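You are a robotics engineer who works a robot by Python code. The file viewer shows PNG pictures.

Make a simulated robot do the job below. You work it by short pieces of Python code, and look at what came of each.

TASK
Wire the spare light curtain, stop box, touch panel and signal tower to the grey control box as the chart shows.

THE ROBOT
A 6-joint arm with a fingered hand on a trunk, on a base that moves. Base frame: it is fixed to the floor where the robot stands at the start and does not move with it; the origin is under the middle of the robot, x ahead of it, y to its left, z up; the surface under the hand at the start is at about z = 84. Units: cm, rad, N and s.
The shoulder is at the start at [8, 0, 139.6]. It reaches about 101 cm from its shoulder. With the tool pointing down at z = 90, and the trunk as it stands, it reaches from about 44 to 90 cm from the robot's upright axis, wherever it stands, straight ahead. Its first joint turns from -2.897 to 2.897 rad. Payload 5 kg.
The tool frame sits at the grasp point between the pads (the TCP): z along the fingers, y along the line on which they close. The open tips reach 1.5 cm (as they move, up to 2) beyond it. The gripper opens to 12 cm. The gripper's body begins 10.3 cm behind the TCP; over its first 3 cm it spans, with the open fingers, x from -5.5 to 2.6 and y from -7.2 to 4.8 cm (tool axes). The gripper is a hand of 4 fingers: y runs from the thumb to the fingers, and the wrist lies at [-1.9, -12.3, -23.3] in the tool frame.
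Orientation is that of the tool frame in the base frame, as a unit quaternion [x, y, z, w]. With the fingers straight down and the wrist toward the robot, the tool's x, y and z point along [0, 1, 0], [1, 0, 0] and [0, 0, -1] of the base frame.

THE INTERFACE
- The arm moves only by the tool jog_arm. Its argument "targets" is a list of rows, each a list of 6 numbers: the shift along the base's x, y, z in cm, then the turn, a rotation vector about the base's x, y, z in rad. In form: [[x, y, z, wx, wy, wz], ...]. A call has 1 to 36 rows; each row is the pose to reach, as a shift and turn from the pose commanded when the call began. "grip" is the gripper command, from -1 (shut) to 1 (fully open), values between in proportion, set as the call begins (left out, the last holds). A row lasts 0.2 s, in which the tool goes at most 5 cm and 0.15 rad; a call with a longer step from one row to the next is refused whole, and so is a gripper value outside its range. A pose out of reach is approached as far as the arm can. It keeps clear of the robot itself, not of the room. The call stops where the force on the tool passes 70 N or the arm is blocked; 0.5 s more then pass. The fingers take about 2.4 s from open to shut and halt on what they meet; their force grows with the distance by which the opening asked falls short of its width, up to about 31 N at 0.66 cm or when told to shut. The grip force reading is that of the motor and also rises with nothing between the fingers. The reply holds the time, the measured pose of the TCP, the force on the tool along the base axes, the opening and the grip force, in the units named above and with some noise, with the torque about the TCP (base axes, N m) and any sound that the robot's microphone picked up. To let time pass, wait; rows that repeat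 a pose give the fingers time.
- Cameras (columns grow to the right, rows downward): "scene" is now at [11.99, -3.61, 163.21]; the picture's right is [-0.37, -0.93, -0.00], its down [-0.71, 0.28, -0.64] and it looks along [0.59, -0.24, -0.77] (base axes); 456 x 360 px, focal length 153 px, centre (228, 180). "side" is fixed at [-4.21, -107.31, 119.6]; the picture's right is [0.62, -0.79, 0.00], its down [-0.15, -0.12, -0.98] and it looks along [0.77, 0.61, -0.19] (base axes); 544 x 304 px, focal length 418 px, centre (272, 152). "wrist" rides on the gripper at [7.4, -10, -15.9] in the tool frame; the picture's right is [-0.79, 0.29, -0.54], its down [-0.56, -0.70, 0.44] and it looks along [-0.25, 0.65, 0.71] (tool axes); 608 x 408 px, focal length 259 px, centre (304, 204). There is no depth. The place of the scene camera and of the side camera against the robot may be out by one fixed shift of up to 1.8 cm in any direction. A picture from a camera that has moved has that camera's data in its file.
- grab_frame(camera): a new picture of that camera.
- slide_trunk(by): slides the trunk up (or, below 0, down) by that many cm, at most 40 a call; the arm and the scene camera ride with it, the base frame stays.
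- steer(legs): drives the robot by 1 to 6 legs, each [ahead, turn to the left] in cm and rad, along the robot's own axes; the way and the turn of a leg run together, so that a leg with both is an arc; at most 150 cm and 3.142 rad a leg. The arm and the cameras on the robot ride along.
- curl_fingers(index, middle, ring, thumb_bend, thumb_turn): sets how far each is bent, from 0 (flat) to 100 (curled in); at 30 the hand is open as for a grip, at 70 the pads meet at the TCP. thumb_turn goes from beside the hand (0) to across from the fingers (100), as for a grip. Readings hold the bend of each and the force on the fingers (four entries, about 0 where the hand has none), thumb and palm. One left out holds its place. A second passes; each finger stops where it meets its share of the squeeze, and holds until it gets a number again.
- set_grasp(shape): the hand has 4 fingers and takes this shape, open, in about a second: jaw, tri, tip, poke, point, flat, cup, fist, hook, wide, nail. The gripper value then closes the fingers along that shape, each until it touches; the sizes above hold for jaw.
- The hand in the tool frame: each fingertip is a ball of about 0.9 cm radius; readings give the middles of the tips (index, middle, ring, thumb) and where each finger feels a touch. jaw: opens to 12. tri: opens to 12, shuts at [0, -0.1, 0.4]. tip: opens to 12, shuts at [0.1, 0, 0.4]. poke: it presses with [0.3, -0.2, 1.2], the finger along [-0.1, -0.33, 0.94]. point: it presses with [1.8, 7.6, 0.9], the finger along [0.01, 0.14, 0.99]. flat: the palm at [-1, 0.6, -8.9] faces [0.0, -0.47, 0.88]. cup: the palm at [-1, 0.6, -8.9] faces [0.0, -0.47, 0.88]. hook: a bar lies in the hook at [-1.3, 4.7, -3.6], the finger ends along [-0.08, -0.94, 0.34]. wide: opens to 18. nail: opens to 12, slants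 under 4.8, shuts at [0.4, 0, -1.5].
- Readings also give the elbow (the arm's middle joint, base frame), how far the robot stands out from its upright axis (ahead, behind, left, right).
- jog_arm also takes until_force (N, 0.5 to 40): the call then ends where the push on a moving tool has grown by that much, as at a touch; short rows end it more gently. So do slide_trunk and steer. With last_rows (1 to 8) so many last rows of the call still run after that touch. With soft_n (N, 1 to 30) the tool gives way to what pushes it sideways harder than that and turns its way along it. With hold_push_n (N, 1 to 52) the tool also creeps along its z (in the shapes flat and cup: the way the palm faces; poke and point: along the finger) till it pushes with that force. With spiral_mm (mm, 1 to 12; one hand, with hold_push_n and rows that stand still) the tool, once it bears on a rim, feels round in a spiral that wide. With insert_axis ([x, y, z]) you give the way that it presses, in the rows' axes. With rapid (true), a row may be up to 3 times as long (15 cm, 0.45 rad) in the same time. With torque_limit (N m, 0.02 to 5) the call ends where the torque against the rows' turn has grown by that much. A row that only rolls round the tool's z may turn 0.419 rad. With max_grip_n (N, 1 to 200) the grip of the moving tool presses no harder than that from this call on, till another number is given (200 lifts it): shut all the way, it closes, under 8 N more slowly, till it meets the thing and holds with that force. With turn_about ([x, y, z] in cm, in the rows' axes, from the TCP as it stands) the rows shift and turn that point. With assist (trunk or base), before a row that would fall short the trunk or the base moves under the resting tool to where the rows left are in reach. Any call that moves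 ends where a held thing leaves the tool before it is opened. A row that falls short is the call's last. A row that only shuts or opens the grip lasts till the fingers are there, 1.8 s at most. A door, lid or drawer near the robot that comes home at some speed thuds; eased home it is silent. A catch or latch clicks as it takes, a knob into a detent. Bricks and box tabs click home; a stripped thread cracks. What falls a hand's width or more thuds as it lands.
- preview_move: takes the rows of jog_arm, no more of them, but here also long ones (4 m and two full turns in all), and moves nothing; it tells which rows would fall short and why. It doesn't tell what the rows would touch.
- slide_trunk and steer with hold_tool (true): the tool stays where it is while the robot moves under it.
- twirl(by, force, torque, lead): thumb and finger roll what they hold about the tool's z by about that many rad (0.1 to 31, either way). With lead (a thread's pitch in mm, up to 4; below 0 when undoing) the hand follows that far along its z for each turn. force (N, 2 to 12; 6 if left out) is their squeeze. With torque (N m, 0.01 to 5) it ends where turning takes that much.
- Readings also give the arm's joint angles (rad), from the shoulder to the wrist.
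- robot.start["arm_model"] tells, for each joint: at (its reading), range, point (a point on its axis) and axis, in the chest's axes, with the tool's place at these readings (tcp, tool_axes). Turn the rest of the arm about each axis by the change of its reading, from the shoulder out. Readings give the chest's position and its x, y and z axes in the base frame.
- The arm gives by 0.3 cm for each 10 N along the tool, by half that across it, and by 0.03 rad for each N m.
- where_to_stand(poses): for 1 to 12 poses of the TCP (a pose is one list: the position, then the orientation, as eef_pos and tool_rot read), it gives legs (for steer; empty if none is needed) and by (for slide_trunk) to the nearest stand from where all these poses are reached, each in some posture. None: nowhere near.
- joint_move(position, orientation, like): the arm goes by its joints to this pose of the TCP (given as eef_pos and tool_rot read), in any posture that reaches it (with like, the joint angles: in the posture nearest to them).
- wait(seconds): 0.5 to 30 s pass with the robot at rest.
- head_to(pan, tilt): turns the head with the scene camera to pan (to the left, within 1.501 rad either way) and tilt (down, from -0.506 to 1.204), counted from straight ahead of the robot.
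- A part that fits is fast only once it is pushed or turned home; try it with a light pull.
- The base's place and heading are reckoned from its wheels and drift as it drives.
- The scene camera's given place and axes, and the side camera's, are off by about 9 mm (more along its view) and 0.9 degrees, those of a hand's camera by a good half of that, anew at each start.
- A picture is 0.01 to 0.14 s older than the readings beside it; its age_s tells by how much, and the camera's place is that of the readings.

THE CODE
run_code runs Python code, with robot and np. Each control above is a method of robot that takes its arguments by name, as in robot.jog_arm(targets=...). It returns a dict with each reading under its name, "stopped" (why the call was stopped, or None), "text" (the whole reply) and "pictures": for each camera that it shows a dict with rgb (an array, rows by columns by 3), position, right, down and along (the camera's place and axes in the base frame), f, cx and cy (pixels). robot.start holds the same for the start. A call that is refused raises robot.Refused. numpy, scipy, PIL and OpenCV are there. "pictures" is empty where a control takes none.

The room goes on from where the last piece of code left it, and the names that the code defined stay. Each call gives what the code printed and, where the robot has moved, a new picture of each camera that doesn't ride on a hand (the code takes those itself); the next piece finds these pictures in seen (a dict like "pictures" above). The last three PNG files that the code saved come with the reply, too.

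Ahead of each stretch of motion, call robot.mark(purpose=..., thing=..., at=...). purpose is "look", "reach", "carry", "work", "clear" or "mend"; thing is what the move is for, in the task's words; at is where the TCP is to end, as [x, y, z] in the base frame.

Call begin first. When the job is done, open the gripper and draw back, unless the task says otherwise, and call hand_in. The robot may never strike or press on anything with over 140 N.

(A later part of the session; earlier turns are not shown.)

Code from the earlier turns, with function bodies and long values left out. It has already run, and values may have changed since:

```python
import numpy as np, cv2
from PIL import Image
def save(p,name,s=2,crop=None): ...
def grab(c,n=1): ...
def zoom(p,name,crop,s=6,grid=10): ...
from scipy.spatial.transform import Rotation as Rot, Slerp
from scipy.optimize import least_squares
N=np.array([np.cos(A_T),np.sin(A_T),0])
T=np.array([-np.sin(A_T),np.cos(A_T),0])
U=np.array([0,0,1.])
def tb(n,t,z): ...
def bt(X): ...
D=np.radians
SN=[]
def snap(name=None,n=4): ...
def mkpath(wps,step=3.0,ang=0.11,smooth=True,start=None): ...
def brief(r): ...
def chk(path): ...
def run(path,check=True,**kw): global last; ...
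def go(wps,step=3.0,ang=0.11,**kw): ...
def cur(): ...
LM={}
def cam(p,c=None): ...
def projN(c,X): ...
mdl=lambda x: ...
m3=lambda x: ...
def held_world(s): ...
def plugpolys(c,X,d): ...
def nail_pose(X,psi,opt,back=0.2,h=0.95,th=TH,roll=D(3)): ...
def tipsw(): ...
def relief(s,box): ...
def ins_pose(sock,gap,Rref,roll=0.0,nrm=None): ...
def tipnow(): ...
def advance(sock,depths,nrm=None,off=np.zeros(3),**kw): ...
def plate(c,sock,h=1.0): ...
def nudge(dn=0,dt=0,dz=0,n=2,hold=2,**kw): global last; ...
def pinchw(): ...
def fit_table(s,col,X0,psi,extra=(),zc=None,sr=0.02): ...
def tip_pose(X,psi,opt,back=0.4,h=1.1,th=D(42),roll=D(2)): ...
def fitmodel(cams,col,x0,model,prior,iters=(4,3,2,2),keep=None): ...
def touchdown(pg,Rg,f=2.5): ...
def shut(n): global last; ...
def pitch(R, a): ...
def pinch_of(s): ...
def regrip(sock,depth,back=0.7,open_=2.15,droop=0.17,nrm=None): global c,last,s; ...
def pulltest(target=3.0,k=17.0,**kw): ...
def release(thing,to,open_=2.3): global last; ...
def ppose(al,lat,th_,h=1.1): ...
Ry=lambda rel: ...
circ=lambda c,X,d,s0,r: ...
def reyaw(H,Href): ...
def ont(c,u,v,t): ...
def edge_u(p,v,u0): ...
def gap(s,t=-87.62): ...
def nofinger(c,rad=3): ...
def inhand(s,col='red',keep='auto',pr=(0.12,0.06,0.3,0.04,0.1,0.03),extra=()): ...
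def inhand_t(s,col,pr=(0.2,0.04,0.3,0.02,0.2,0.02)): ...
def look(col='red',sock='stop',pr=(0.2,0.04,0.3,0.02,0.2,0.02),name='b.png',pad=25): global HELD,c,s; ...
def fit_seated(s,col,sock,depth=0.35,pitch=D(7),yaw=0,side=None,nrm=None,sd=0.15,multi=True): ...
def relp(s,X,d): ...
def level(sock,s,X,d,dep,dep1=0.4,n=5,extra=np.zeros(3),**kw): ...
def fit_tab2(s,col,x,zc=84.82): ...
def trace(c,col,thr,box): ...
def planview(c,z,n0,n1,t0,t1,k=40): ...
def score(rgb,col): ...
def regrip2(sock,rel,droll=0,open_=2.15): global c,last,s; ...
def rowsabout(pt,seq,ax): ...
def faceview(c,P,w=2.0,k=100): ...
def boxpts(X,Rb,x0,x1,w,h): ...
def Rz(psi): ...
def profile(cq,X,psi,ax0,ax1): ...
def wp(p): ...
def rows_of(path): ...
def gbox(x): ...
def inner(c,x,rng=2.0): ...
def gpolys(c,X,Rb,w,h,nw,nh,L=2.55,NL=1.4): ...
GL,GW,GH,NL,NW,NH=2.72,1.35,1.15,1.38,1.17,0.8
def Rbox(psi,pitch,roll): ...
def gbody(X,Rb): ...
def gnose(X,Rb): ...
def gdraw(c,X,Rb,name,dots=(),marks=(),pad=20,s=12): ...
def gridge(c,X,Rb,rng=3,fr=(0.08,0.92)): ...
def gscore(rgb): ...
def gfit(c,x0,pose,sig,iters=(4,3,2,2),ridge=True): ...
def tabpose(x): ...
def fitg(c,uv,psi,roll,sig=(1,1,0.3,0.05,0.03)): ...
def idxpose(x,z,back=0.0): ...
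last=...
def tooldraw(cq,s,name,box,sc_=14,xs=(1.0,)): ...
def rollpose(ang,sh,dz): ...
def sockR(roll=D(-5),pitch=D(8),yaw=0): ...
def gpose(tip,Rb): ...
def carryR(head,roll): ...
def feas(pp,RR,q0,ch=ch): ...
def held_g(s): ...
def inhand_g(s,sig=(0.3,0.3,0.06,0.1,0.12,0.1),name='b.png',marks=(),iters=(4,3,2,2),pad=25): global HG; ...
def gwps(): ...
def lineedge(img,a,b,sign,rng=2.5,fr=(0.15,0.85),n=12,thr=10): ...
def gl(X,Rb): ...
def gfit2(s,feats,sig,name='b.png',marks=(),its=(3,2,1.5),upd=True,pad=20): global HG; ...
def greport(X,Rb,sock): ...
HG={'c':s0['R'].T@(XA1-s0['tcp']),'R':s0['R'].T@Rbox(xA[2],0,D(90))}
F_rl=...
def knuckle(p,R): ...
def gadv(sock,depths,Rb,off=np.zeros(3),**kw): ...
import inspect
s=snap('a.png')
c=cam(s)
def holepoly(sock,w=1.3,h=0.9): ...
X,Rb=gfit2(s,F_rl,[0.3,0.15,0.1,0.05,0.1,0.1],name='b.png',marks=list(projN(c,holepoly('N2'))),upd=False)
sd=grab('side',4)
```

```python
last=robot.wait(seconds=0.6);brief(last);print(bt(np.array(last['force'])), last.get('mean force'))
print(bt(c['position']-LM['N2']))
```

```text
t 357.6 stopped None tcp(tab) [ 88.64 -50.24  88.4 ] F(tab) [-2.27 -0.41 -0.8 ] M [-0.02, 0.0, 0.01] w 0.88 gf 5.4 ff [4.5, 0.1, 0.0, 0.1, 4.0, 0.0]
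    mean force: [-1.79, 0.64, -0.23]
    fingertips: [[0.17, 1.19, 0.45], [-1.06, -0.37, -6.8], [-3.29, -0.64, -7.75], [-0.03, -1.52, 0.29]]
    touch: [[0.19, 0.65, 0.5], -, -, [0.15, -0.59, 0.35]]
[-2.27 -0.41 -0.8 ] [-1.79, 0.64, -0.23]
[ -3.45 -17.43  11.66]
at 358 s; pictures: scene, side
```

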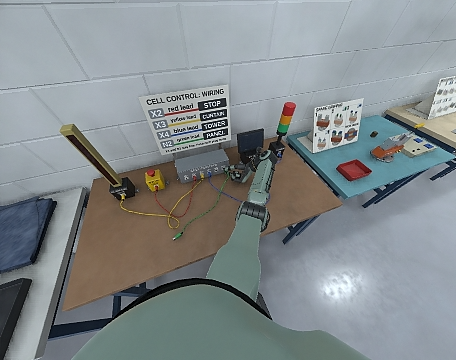

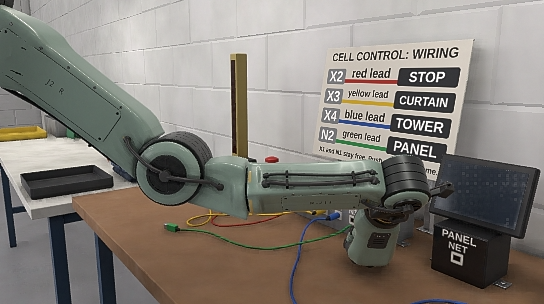

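```python
robot.mark(purpose="work",thing="green lead's plug into N2",at=list(map(float,cur()[0]+1.3*N)))
rows=[[*map(float,tb(a,b,c_)),0,0,0] for a,b,c_ in [(-0.06,0.07,-0.05),(-0.04,0.12,-0.09),(0.05,0.12,-0.09),(0.15,0.12,-0.09),(0.3,0.12,-0.09),(0.5,0.12,-0.09),(0.7,0.12,-0.09)]]
last=robot.jog_arm(targets=rows,until_force=2.5);brief(last)
s=snap();c=cam(s)
X,Rb=gfit2(s,F_rl,[0.3,0.15,0.1,0.05,0.1,0.1],name='b.png',marks=list(projN(c,holepoly('N2'))),upd=False)
greport(X,Rb,'N2')
```

```text
t 359.3 stopped stopped in row 6: the force on the tool changed by as much as was asked; the commanded pose now lies on the row's line, as far along as the tool got tcp(tab) [ 88.73 -49.99  88.4 ] F(tab) [ 0.37 -0.21  0.  ] M [0.01, -0.01, 0.02] w 0.84 gf 6.8 ff [4.0, 0.0, 0.1, 0.1, 4.0, 0.0]
    fingertips: [[0.26, 0.93, 0.43], [-1.1, -0.37, -6.93], [-3.27, -0.46, -7.7], [0.04, -1.2, 0.32]]
    touch: [[0.21, 0.36, 0.4], -, -, [0.12, -0.74, 0.26]]
    joints allow a turn about the tool's z of: [0.175, -2.094]
    stopped in row 6: the force on the tool changed by as much as was asked; the commanded pose now lies on the row's line, as far along as the tool got
shift [-0.18 -0.03 -0.02] turn [ 1.15 -0.24 -1.83] res 0.39 pinch in plug [-0.04  0.71 -0.12]
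tip-sock [ 0.15  0.08 -0.02] yaw 1.9 nose-down 4.0 roll -2.7
at 362 s; pictures: scene, side, b.png
```

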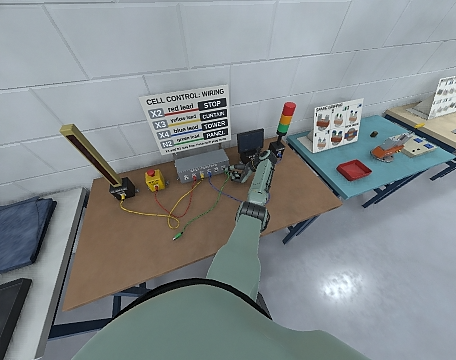

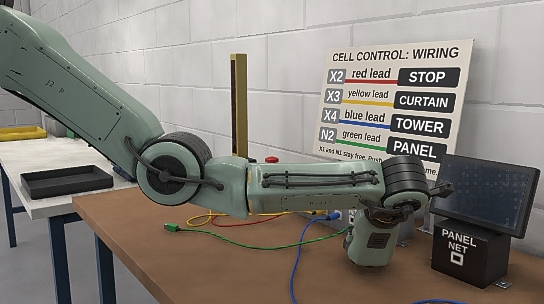

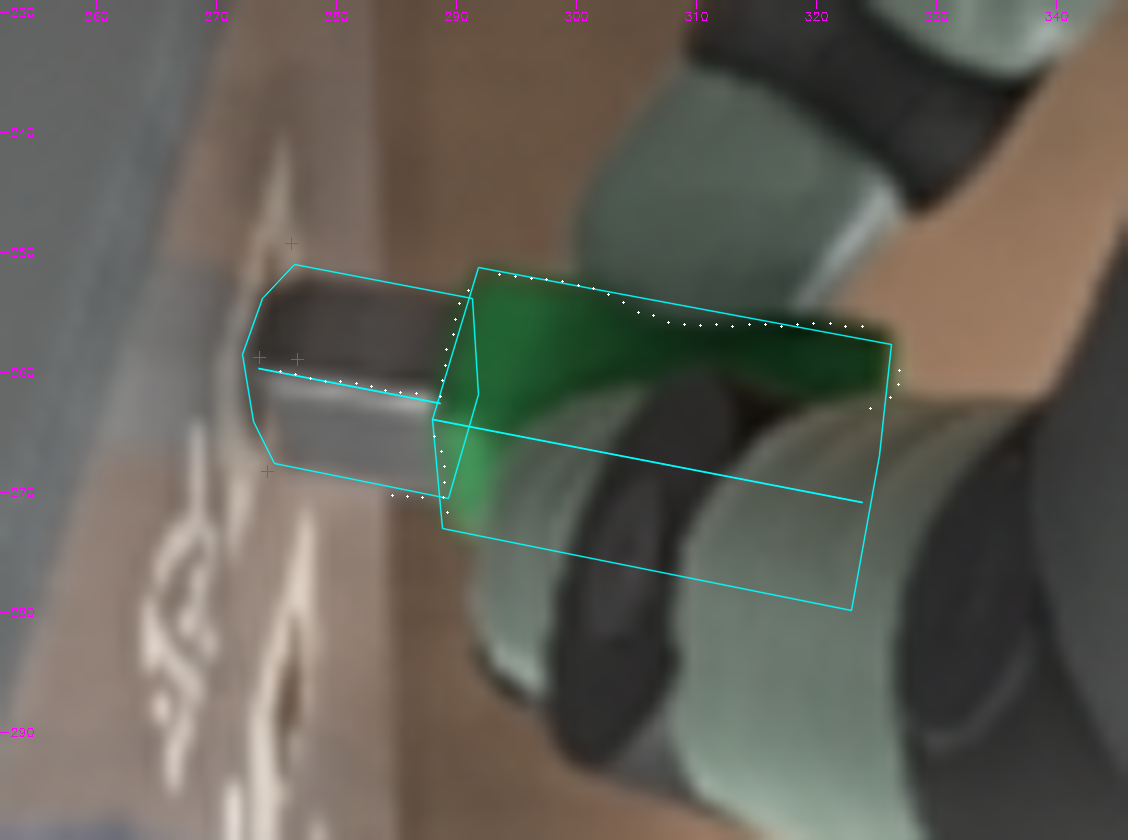

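```python
def enh(s,name,crop,polys=(),sc=16,lo=60,hi=220):
    x0,y0,x1,y1=crop;im=s['rgb'][y0:y1,x0:x1].astype(float)
    im=np.clip((im-lo)/(hi-lo)*255,0,255).astype(np.uint8)
    im=cv2.resize(im,None,fx=sc,fy=sc,interpolation=cv2.INTER_CUBIC).copy()
    for P in polys:
        Q=((np.array(P)-[x0,y0]+0.5)*sc).round().astype(np.int32);cv2.polylines(im,[Q],True,(0,255,255),1)
    for y in range((y0//5+1)*5,y1,5): cv2.putText(im,str(y),(2,int((y-y0+.5)*sc)+4),0,0.4,(255,0,255),1)
    for x in range((x0//5+1)*5,x1,5): cv2.putText(im,str(x),(int((x-x0+.5)*sc)-12,12),0,0.4,(255,0,255),1)
    Image.fromarray(im).save(name)
for k,nm in ((-1,'a.png'),(-4,'b.png'),(-5,'c.png')):
    s_=SN[k];c_=cam(s_);print(k,bt(s_['tcp']))
    u=projN(c_,np.array([LM['N2']]))[0].round().astype(int)
    enh(s_,nm,(u[0]-25,u[1]-28,u[0]+35,u[1]+42),[projN(c_,holepoly('N2')),projN(c_,holepoly('N2',2.3,1.9)),projN(c_,holepoly('N1',2.3,1.9))],sc=14)
```

```text
-1 [ 88.8  -50.06  88.4 ]
-4 [ 88.15 -49.84  88.27]
-5 [ 87.59 -50.07  88.41]
at 362 s; pictures: a.png, b.png, c.png
```

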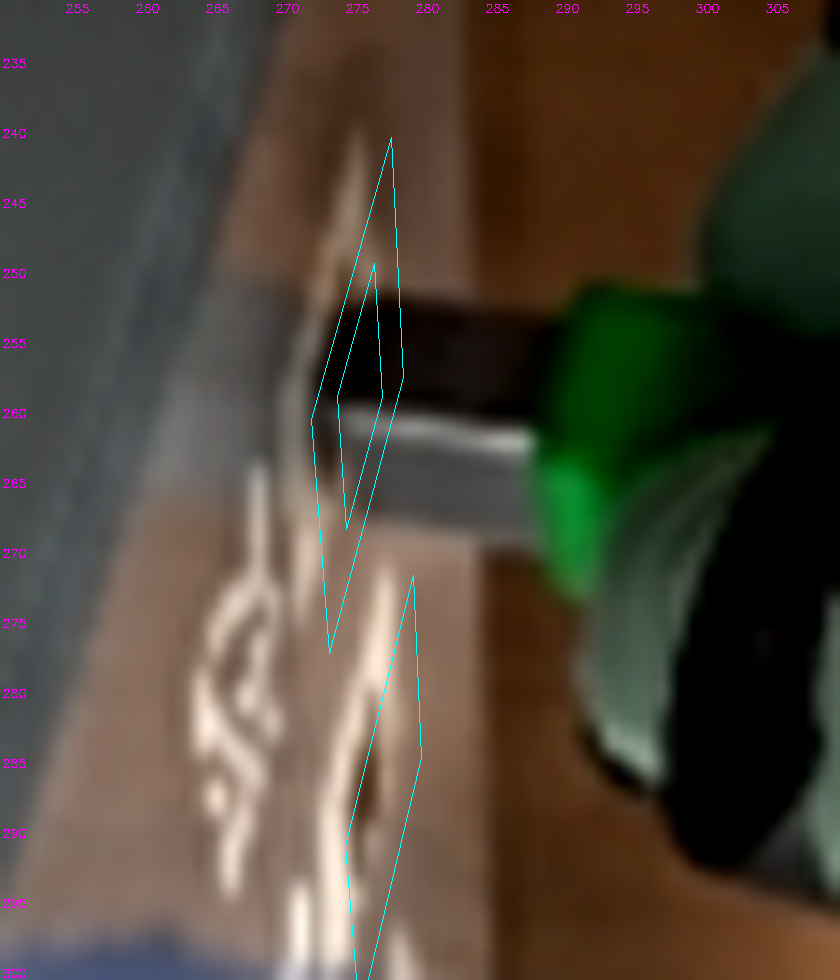

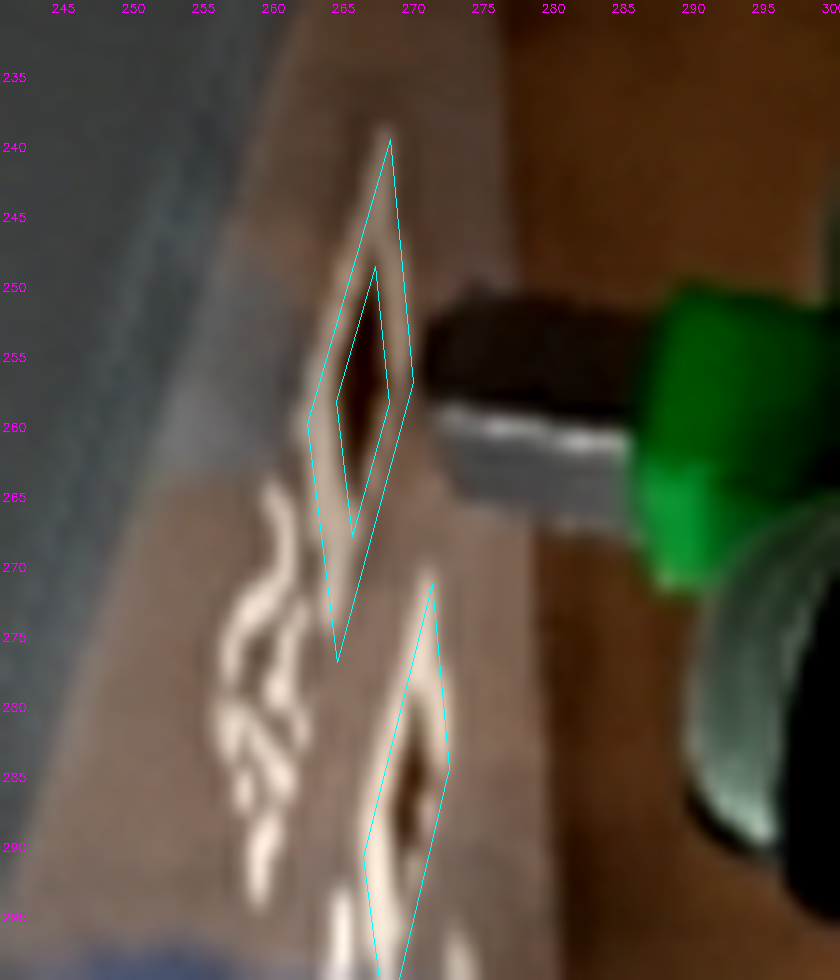

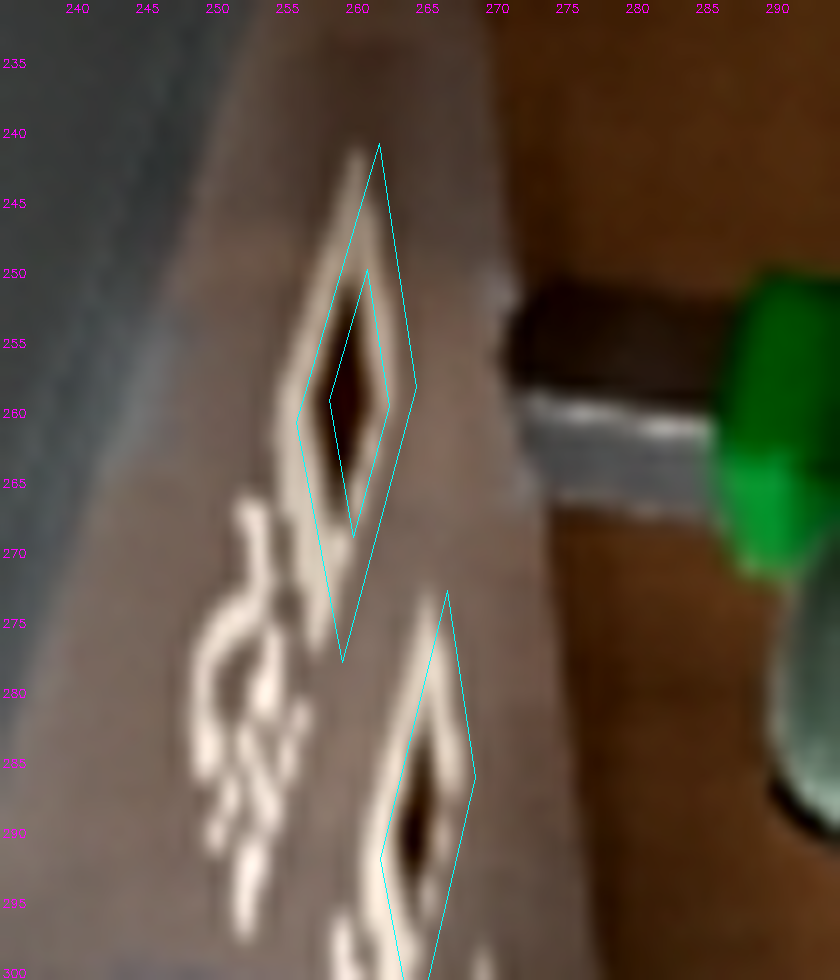

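```python
rows=[[*map(float,tb(a,b,c_)),0,0,0] for a,b,c_ in [(-0.1,0,-0.1),(-0.08,-0.02,-0.18),(0.0,-0.02,-0.18),(0.12,-0.02,-0.18),(0.3,-0.02,-0.18),(0.5,-0.02,-0.18),(0.7,-0.02,-0.18),(0.9,-0.02,-0.18)]]
last=robot.jog_arm(targets=rows,until_force=2.5);brief(last)
s=snap();c=cam(s)
X,Rb=gfit2(s,F_rl,[0.3,0.15,0.1,0.05,0.1,0.1],name='b.png',marks=list(projN(c,holepoly('N2'))),upd=False)
greport(X,Rb,'N2')
enh(s,'a.png',(250,230,310,300),sc=14)
```

```text
t 368.6 stopped stopped in row 8: the force on the tool changed by as much as was asked; the commanded pose now lies on the row's line, as far along as the tool got tcp(tab) [ 89.3  -49.98  88.32] F(tab) [-2.49 -0.36 -0.6 ] M [0.01, 0.02, 0.03] w 0.6 gf 6.6 ff [4.9, 0.0, 0.0, 0.0, 4.3, 0.0]
    fingertips: [[0.26, 0.93, 0.43], [-1.13, -0.2, -6.9], [-3.27, -0.46, -7.7], [-0.02, -1.18, 0.31]]
    touch: [[0.21, 0.47, 0.43], -, -, [-0.08, -0.69, 0.37]]
    joints allow a turn about the tool's z of: [0.175, -2.094]
    stopped in row 8: the force on the tool changed by as much as was asked; the commanded pose now lies on the row's line, as far along as the tool got
shift [-0.37 -0.01 -0.01] turn [ 1.05  3.55 -4.44] res 0.34 pinch in plug [ 0.09  0.69 -0.12]
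tip-sock [0.33 0.16 0.19] yaw 4.8 nose-down 0.5 roll -2.8
at 369 s; pictures: scene, side, b.png, a.png
```

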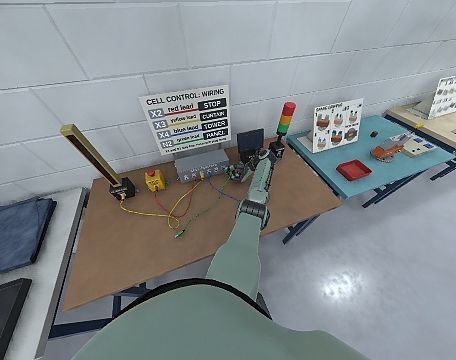

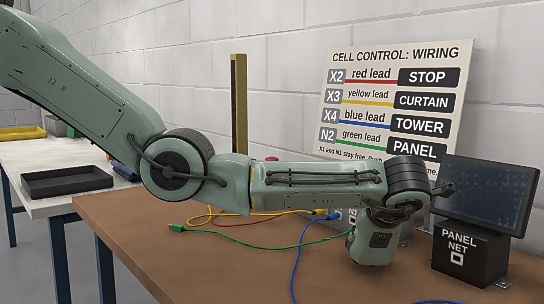

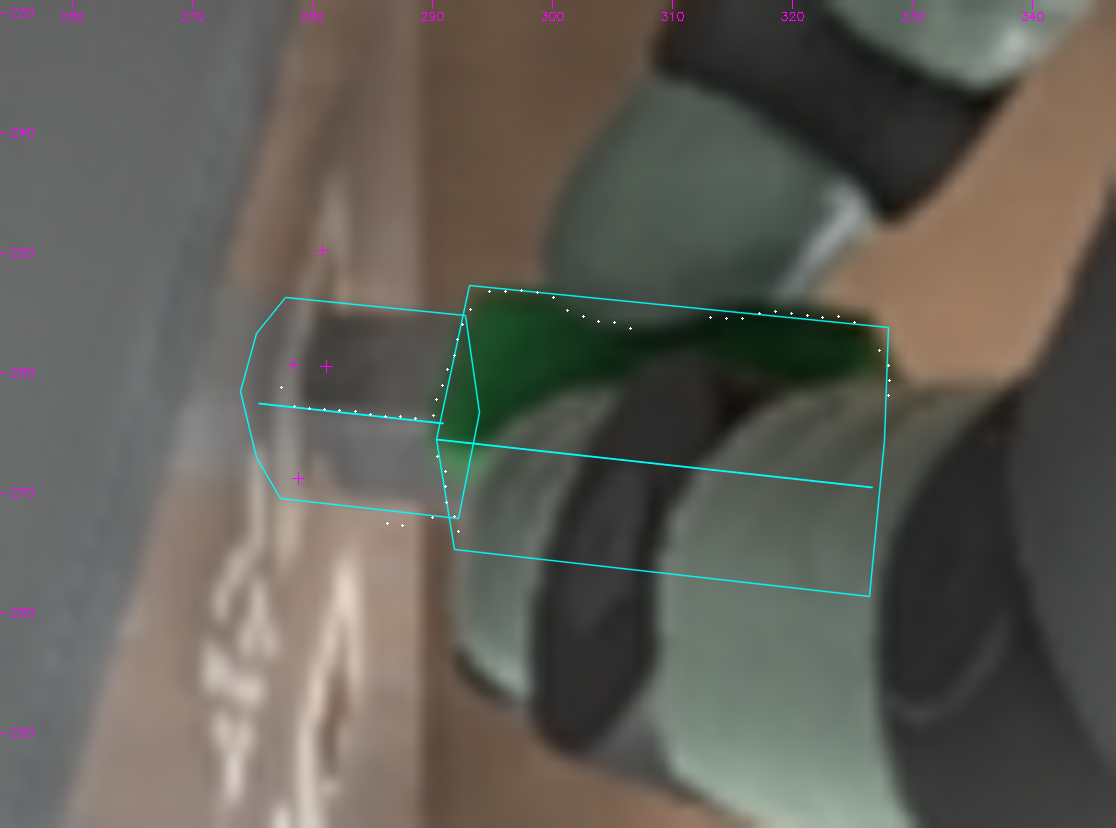

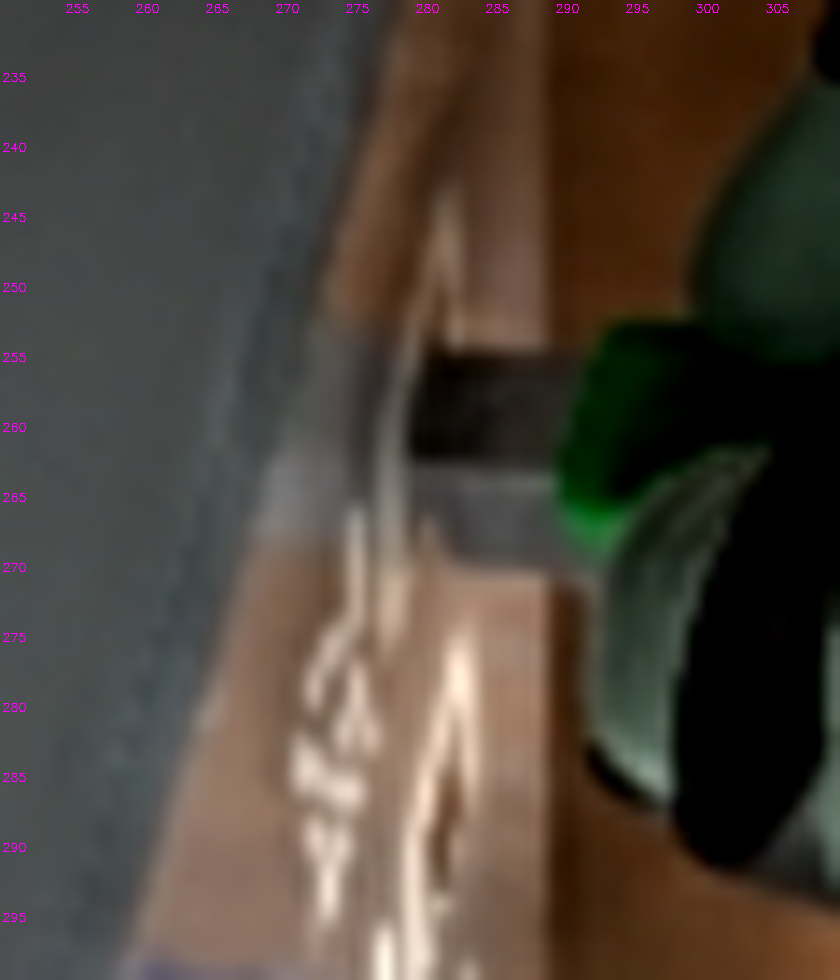

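```python
rows=[[*map(float,tb(a,b,c_)),0,0,0] for a,b,c_ in [(-0.02,0.15,0),(0.0,0.3,0.02),(0.08,0.4,0.03),(0.25,0.42,0.03),(0.45,0.4,0.02),(0.65,0.35,0),(0.85,0.3,0),(1.0,0.27,0)]]
last=robot.jog_arm(targets=rows,until_force=4);brief(last)
s=snap(n=2);c=cam(s)
X,Rb=gfit2(s,F_rl,[0.5,0.2,0.1,0.05,0.1,0.1],name='b.png',marks=list(projN(c,holepoly('N2'))),upd=False,its=(5,3,2))
greport(X,Rb,'N2')
enh(s,'a.png',(255,225,335,295),sc=12,lo=10)
```

```text
t 370.0 stopped stopped in row 5: the force on the tool changed by as much as was asked; the commanded pose now lies on the row's line, as far along as the tool got tcp(tab) [ 89.13 -49.65  88.13] F(tab) [-2.89 -2.33 -0.5 ] M [0.0, -0.02, -0.02] w 0.56 gf 10.3 ff [8.1, 0.0, 0.1, 0.1, 7.1, 0.0]
    fingertips: [[0.35, 0.95, 0.49], [-1.15, -0.11, -6.92], [-3.27, -0.46, -7.7], [-0.01, -1.11, 0.27]]
    touch: [[0.2, 0.47, 0.46], -, -, [-0.06, -0.74, 0.29]]
    joints allow a turn about the tool's z of: [0.175, -2.094]
    stopped in row 5: the force on the tool changed by as much as was asked; the commanded pose now lies on the row's line, as far along as the tool got
shift [-0.42  0.03 -0.01] turn [ 1.27  4.87 -5.24] res 0.48 pinch in plug [ 0.17  0.68 -0.06]
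tip-sock [0.27 0.43 0.1 ] yaw 5.6 nose-down -0.7 roll -2.6
at 370 s; pictures: scene, side, b.png, a.png
```

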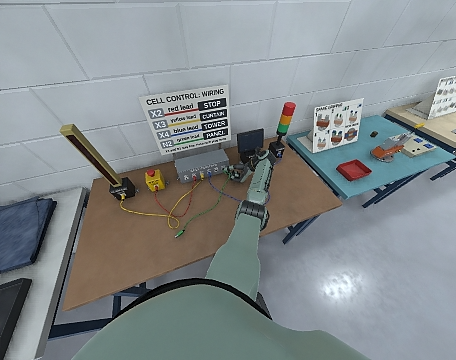

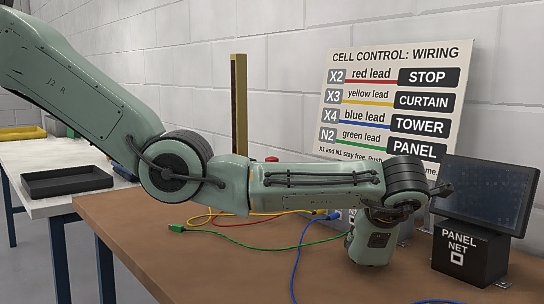

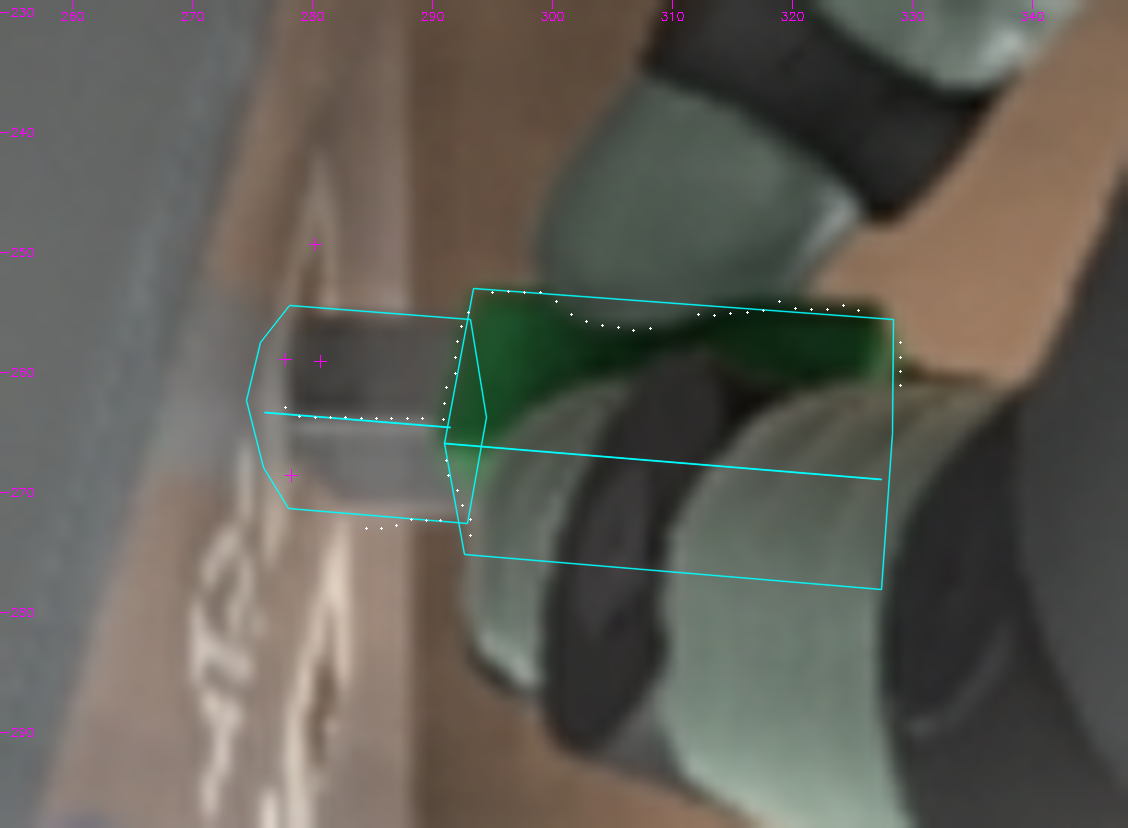

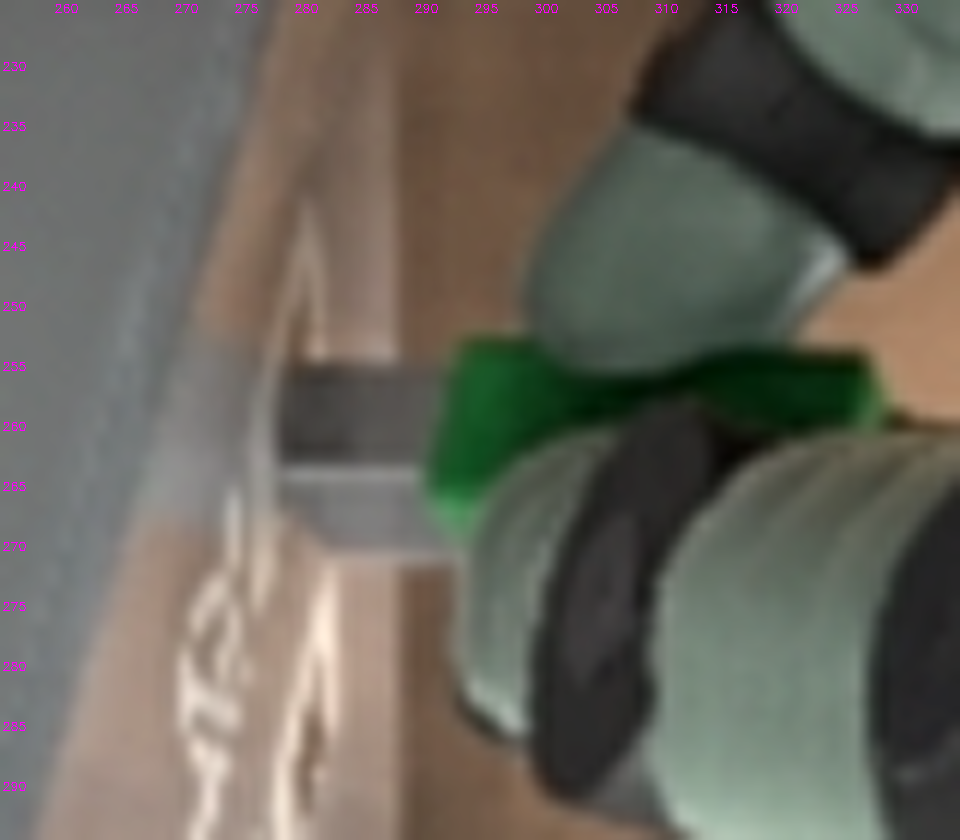

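```python
tipw=X+(GL/2+NL)*Rb[:,0];ta=list(map(float,tipw-cur()[0]))
rows=[[*map(float,tb(a,b,c_)),0,0,float(D(y))] for a,b,c_,y in [(-0.08,-0.12,0,-2),(-0.1,-0.26,-0.02,-4.5),(-0.04,-0.36,-0.03,-7),(0.1,-0.38,-0.03,-7),(0.3,-0.38,-0.03,-7),(0.5,-0.38,-0.03,-7),(0.7,-0.38,-0.03,-7),(0.9,-0.38,-0.03,-7)]]
last=robot.jog_arm(targets=rows,until_force=5,turn_about=ta);brief(last)
s=snap(n=2);c=cam(s)
X,Rb=gfit2(s,F_rl,[0.5,0.2,0.1,0.05,0.15,0.2],name='b.png',marks=list(projN(c,holepoly('N2'))),upd=False,its=(5,3,2))
greport(X,Rb,'N2')
enh(s,'a.png',(255,225,335,295),sc=12,lo=10)
```

```text
t 371.9 stopped stopped in row 7: the force on the tool changed by as much as was asked; the commanded pose now lies on the row's line, as far along as the tool got tcp(tab) [ 89.22 -49.58  88.12] F(tab) [-3.3  -0.06 -1.6 ] M [0.0, 0.01, 0.05] w 0.45 gf 9.8 ff [9.2, 0.0, 0.0, 0.0, 8.6, 0.0]
    fingertips: [[0.35, 0.95, 0.49], [-1.1, -0.35, -6.96], [-3.27, -0.46, -7.7], [-0.23, -1.14, 0.3]]
    touch: [[0.29, 0.52, 0.4], -, -, [-0.16, -0.72, 0.31]]
    joints allow a turn about the tool's z of: [0.349, -2.269]
    stopped in row 7: the force on the tool changed by as much as was asked; the commanded pose now lies on the row's line, as far along as the tool got
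shift [-0.54  0.04  0.01] turn [ -0.01   7.71 -11.57] res 0.31 pinch in plug [ 0.16  0.63 -0.07]
tip-sock [0.37 0.47 0.21] yaw 5.0 nose-down -3.1 roll -3.6
at 372 s; pictures: scene, side, b.png, a.png
```

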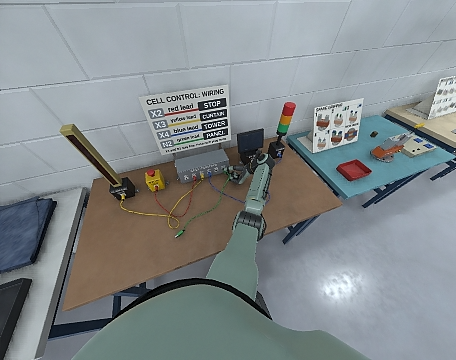

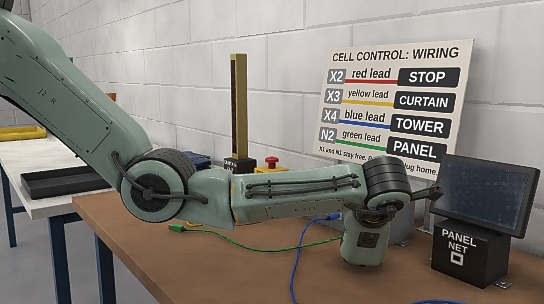

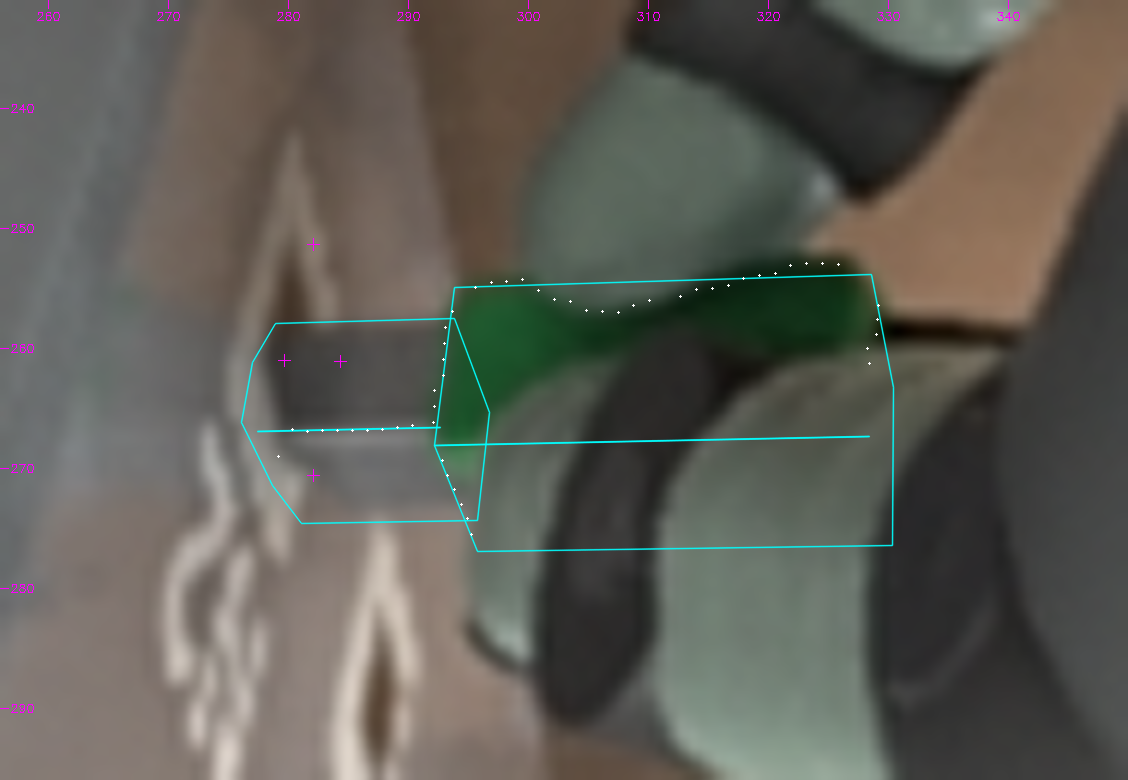

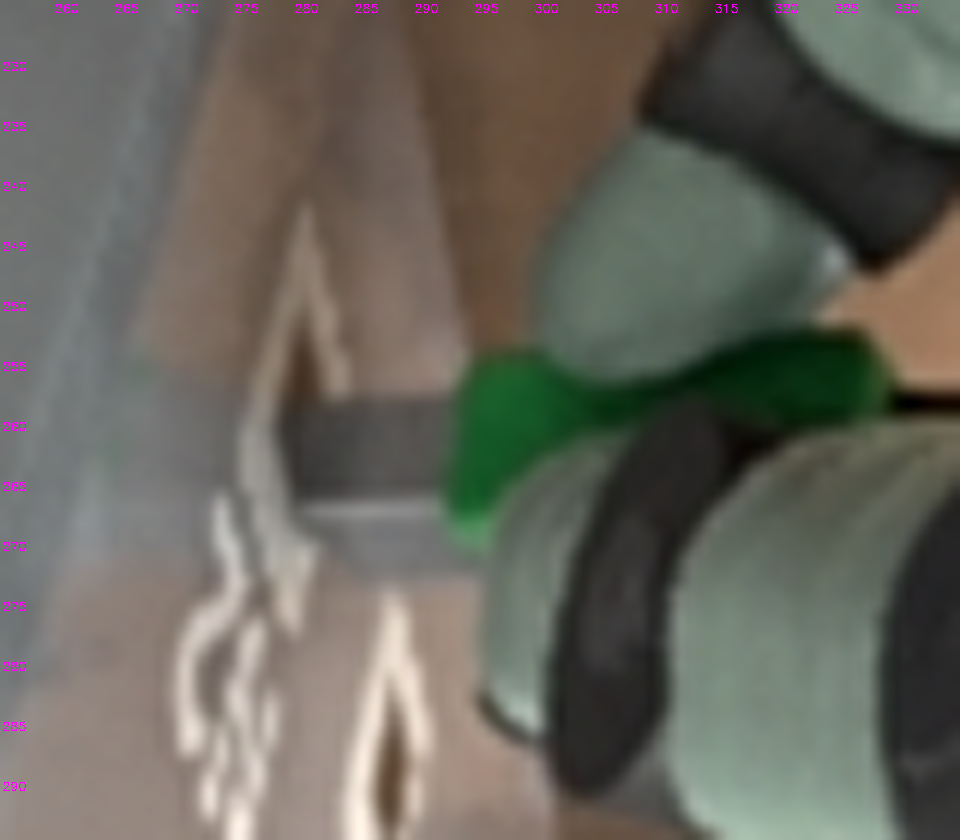

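```python
robot.mark(purpose="mend",thing="green lead's plug into N2",at=list(map(float,cur()[0]-0.8*N)))
nudge(dn=-0.9,dt=-0.1,n=3,hold=2,max_grip_n=6)
s=snap(n=3);c=cam(s)
X,Rb=gfit2(s,F_rl,[0.5,0.2,0.1,0.1,0.15,0.2],name='b.png',marks=list(projN(c,holepoly('N2'))),upd=False,its=(5,3,2))
greport(X,Rb,'N2')
enh(s,'a.png',(255,225,335,295),sc=12,lo=10);print(F_rl)
```

```text
t 372.9 stopped None tcp(tab) [ 88.37 -49.66  88.11] F(tab) [-0.19 -0.46 -0.7 ] M [-0.01, 0.0, -0.01] w 0.68 gf 3.0 ff [2.2, 0.1, 0.0, 0.0, 2.1, 0.0]
    mean force: [-0.4, -0.2, -0.22]
    fingertips: [[0.19, 1.01, 0.51], [-1.16, -0.38, -6.36], [-3.31, -0.69, -7.27], [-0.11, -1.21, 0.3]]
    touch: [[0.18, 0.55, 0.46], -, -, [0.01, -0.74, 0.34]]
    joints allow a turn about the tool's z of: [0.524, -2.269]
    meanF(tab) [-0.33 -0.3  -0.22]
shift [-0.47  0.04  0.01] turn [ 1.47  7.58 -9.39] res 0.20 pinch in plug [ 0.11  0.58 -0.1 ]
tip-sock [-0.42  0.43  0.13] yaw 2.8 nose-down -3.2 roll -2.1
[('top', 'g', 1, (0.05, 0.92), 24), ('f1', 'g', 1, (0.15, 0.85), 8), ('f2', 'g', 1, (0.15, 0.85), 6), ('back', 'g', -1, (0.15, 0.6), 6), ('nridge', 'l', 1, (0.1, 0.85), 10), ('nbot', 'l', -1, (0.1, 0.85), 10)]
at 373 s; pictures: scene, side, b.png, a.png
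```

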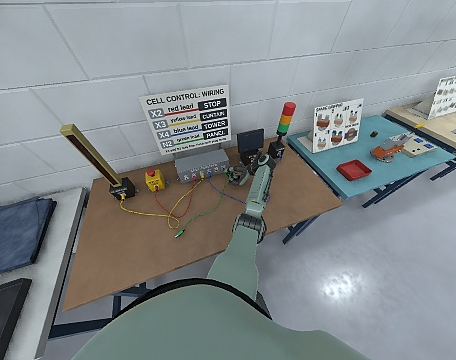

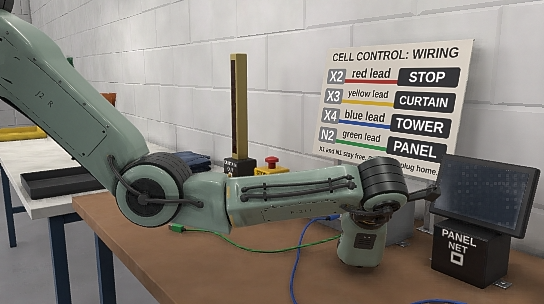

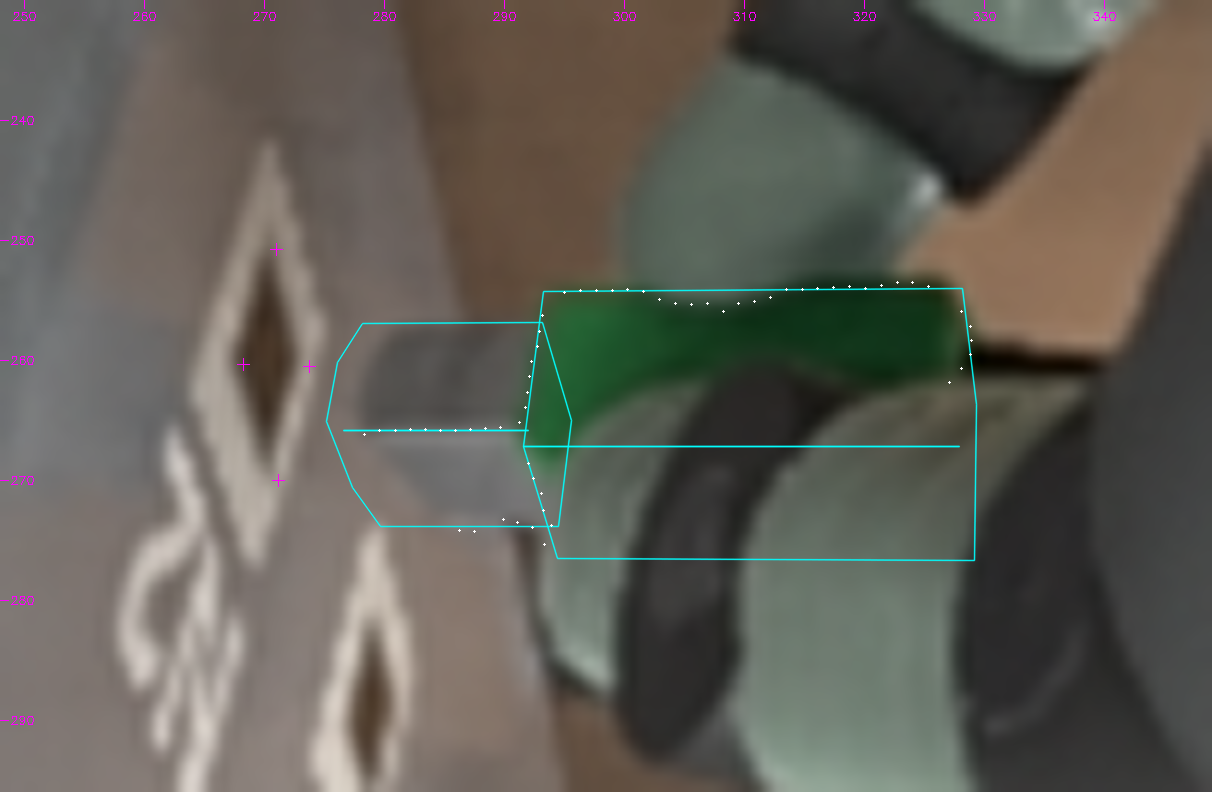

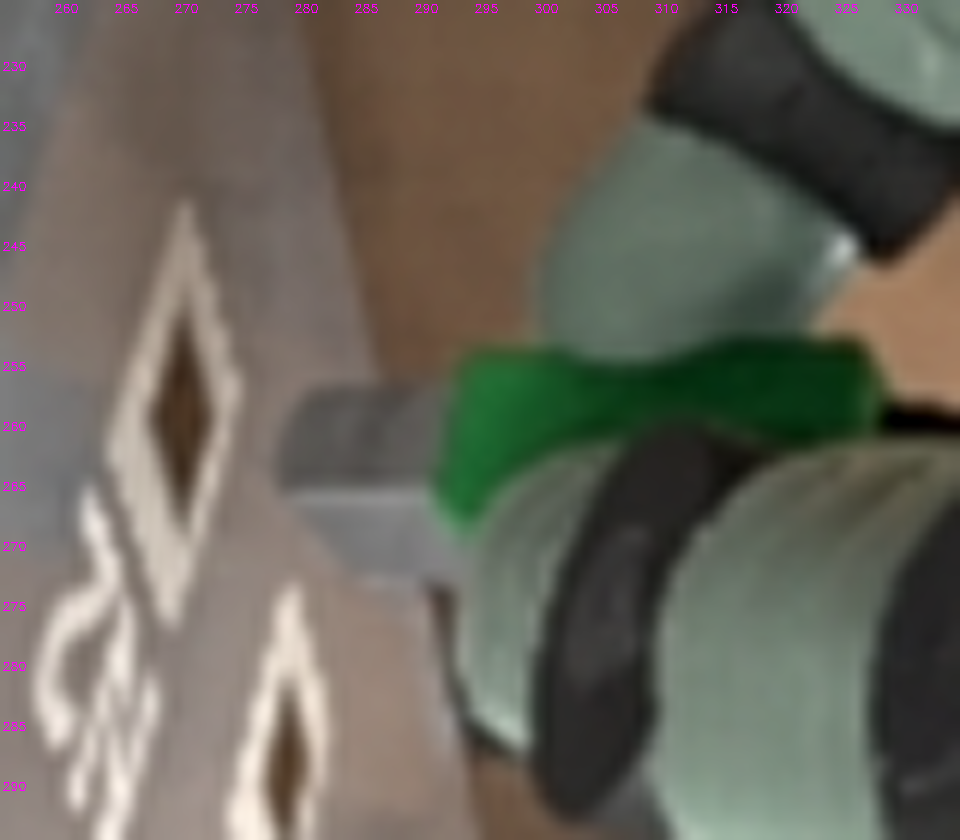

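```python
s=snap(n=12);c=cam(s)
print(len(SN),[ (i,np.round(bt(SN[i]['tcp']),2).tolist()) for i in range(len(SN)-12,len(SN))])
ref=[i for i in range(len(SN)) if abs(bt(SN[i]['tcp'])[0]-88.15)<0.01][-1];print(ref)
def big(s,crop,sc=16,g=0.7):
    x0,y0,x1,y1=crop;im=(s['rgb'][y0:y1,x0:x1]/200.).clip(0,1)**g*255
    im=cv2.resize(im.astype(np.uint8),None,fx=sc,fy=sc,interpolation=cv2.INTER_LANCZOS4).copy()
    for y in range((y0//5+1)*5,y1,5): cv2.putText(im,str(y),(8,int((y-y0)*sc)+4),0,0.4,(255,0,255),1);cv2.line(im,(0,(y-y0)*sc),(6,(y-y0)*sc),(255,0,255))
    for x in range((x0//5+1)*5,x1,5): cv2.putText(im,str(x),(int((x-x0)*sc)-12,18),0,0.4,(255,0,255),1);cv2.line(im,((x-x0)*sc,0),((x-x0)*sc,6),(255,0,255))
    return im
cr=(266,244,342,278)
Image.fromarray(np.vstack([big(SN[ref],cr),big(s,cr)])).save('a.png')
print(GL,GW,GH,NL,NW,NH)
```

```text
145 [(133, [57.14, 16.75, 88.39]), (134, [85.4, -49.9, 89.97]), (135, [87.59, -50.07, 88.41]), (136, [88.15, -49.84, 88.27]), (137, [88.61, -50.22, 88.56]), (138, [88.61, -50.22, 88.56]), (139, [88.8, -50.06, 88.4]), (140, [89.16, -50.09, 88.43]), (141, [89.16, -49.82, 88.28]), (142, [89.28, -49.75, 88.28]), (143, [88.42, -49.66, 88.21]), (144, [88.42, -49.66, 88.21])]
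136
2.72 1.35 1.15 1.38 1.17 0.8
at 373 s; pictures: a.png
```

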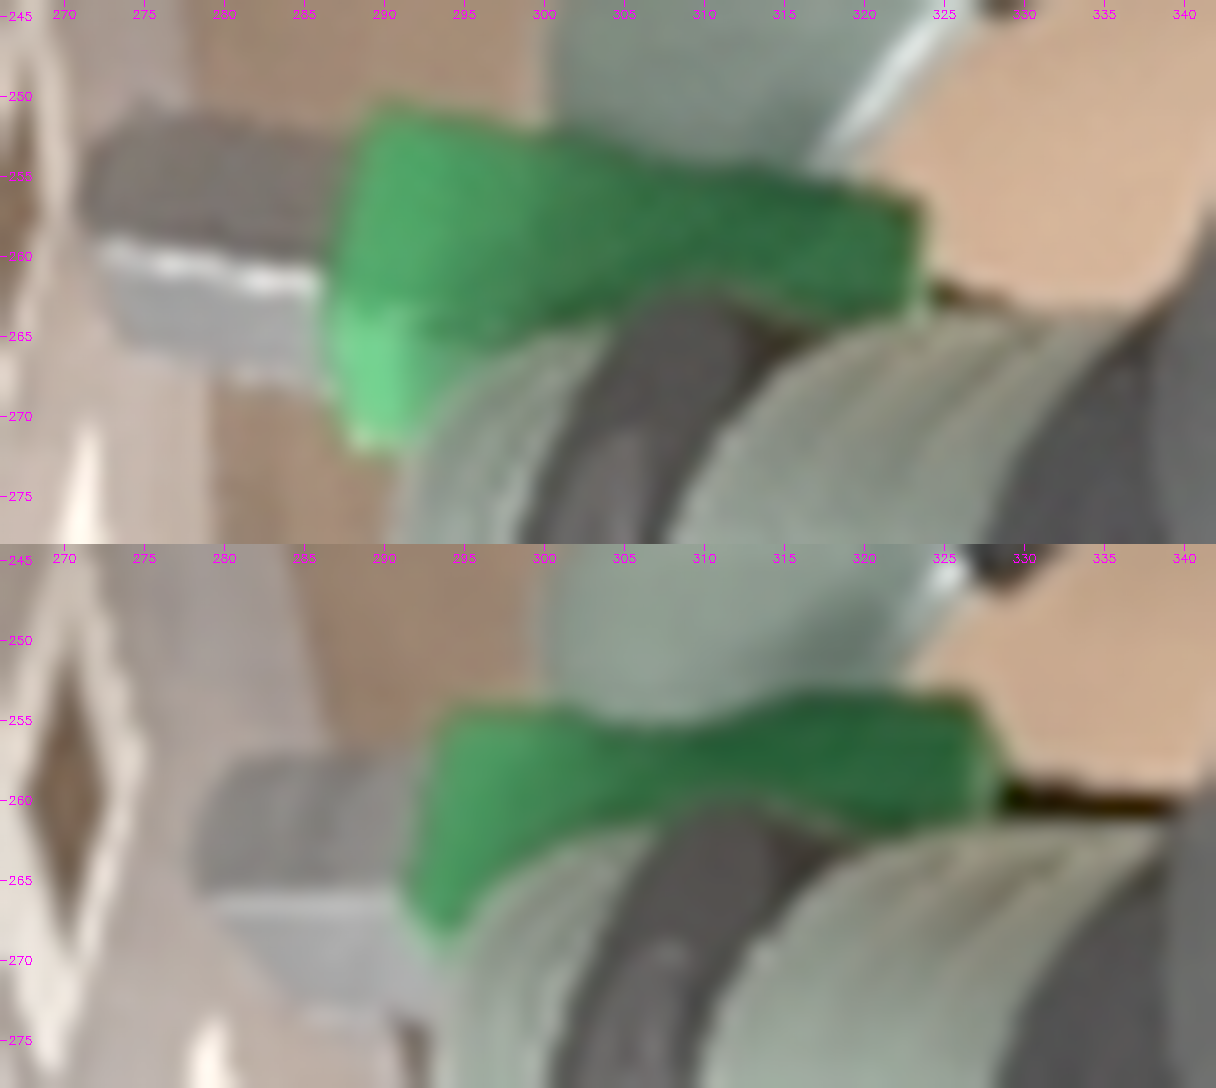

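```python
L_=GL/2;w_=GW/2;h_=GH/2;nw=NW/2;nh=NH/2
PM=np.array([(L_+NL-0.12,nw-0.03,-nh+0.03),(L_+NL-0.15,-nw+0.03,-nh+0.03),(L_+NL-0.15,nw-0.03,nh-0.03),(L_-0.03,w_-0.03,h_-0.03),(L_-0.0,w_-0.03,-h_+0.03),(-L_+0.03,w_-0.03,h_-0.03)])
ur=np.array([(272.3,259),(274.5,266.5),(274.5,250.5),(289.3,250.2),(286,263.5),(323.8,256.7)])
un=np.array([(278.8,265.7),(284.5,273.3),(281.3,257),(293.3,254),(291,266),(326.5,253.3)])
def ptfit(s_,uv,off=0,sig=(1,0.15,0.06,0.08,0.5,0.8),HG_=None):
    c_=cam(s_);X0,Rb0=held_g(s_);piv=np.array([0,0.6,0])
    def pose(x):
        Rb_=Rb0@Rot.from_rotvec(x[3:]).as_matrix();return X0+Rb0@(piv+x[:3])-Rb_@piv,Rb_
    def res(x):
        X_,Rb_=pose(x);return (projN(c_,X_+PM@Rb_.T)+off-uv)
    x=least_squares(lambda x:np.r_[res(x).ravel()/0.5,x/np.array(sig)],np.zeros(6)).x
    print('shift',x[:3],'turn',np.degrees(x[3:]));print(res(x).round(1).tolist());return pose(x),res(x)
(Xr,Rr),rr=ptfit(SN[ref],ur);greport(Xr,Rr,'N2')
(Xn,Rn),rn=ptfit(s,un);greport(Xn,Rn,'N2')
(Xn,Rn),rn=ptfit(s,un,off=-rr);greport(Xn,Rn,'N2');print('pinch in plug',Rn.T@(pinch_of(s)-Xn))
gdraw(c,Xn,Rn,'b.png',marks=list(projN(c,holepoly('N2'))))
gdraw(cam(SN[ref]),Xr,Rr,'a.png',marks=list(projN(cam(SN[ref]),holepoly('N2'))))
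```

```text
shift [0.02 0.04 0.01] turn [-2.6  -1.73 -6.71]
[[-0.9, 0.0], [-0.1, -0.5], [0.2, 0.4], [1.0, 0.7], [-0.0, -0.3], [-0.1, -0.3]]
tip-sock [-0.4   0.43 -0.36] yaw 6.4 nose-down 7.1 roll -5.9
shift [-0.26  0.11  0.03] turn [  0.    -0.52 -24.64]
[[-0.7, -0.3], [-0.0, -0.5], [-0.3, 0.4], [1.5, 0.4], [-0.0, 0.4], [-0.4, -0.3]]
tip-sock [-0.6   1.01 -0.29] yaw 17.7 nose-down 5.6 roll -1.6
shift [-0.26  0.11  0.03] turn [  1.26  -0.8  -24.74]
[[0.2, -0.4], [-0.0, 0.2], [-0.4, 0.1], [0.6, -0.3], [-0.1, 0.6], [-0.2, 0.0]]
tip-sock [-0.6   1.01 -0.28] yaw 17.8 nose-down 5.6 roll -0.3
pinch in plug [ 0.02  0.49 -0.13]
at 373 s; pictures: b.png, a.png
```

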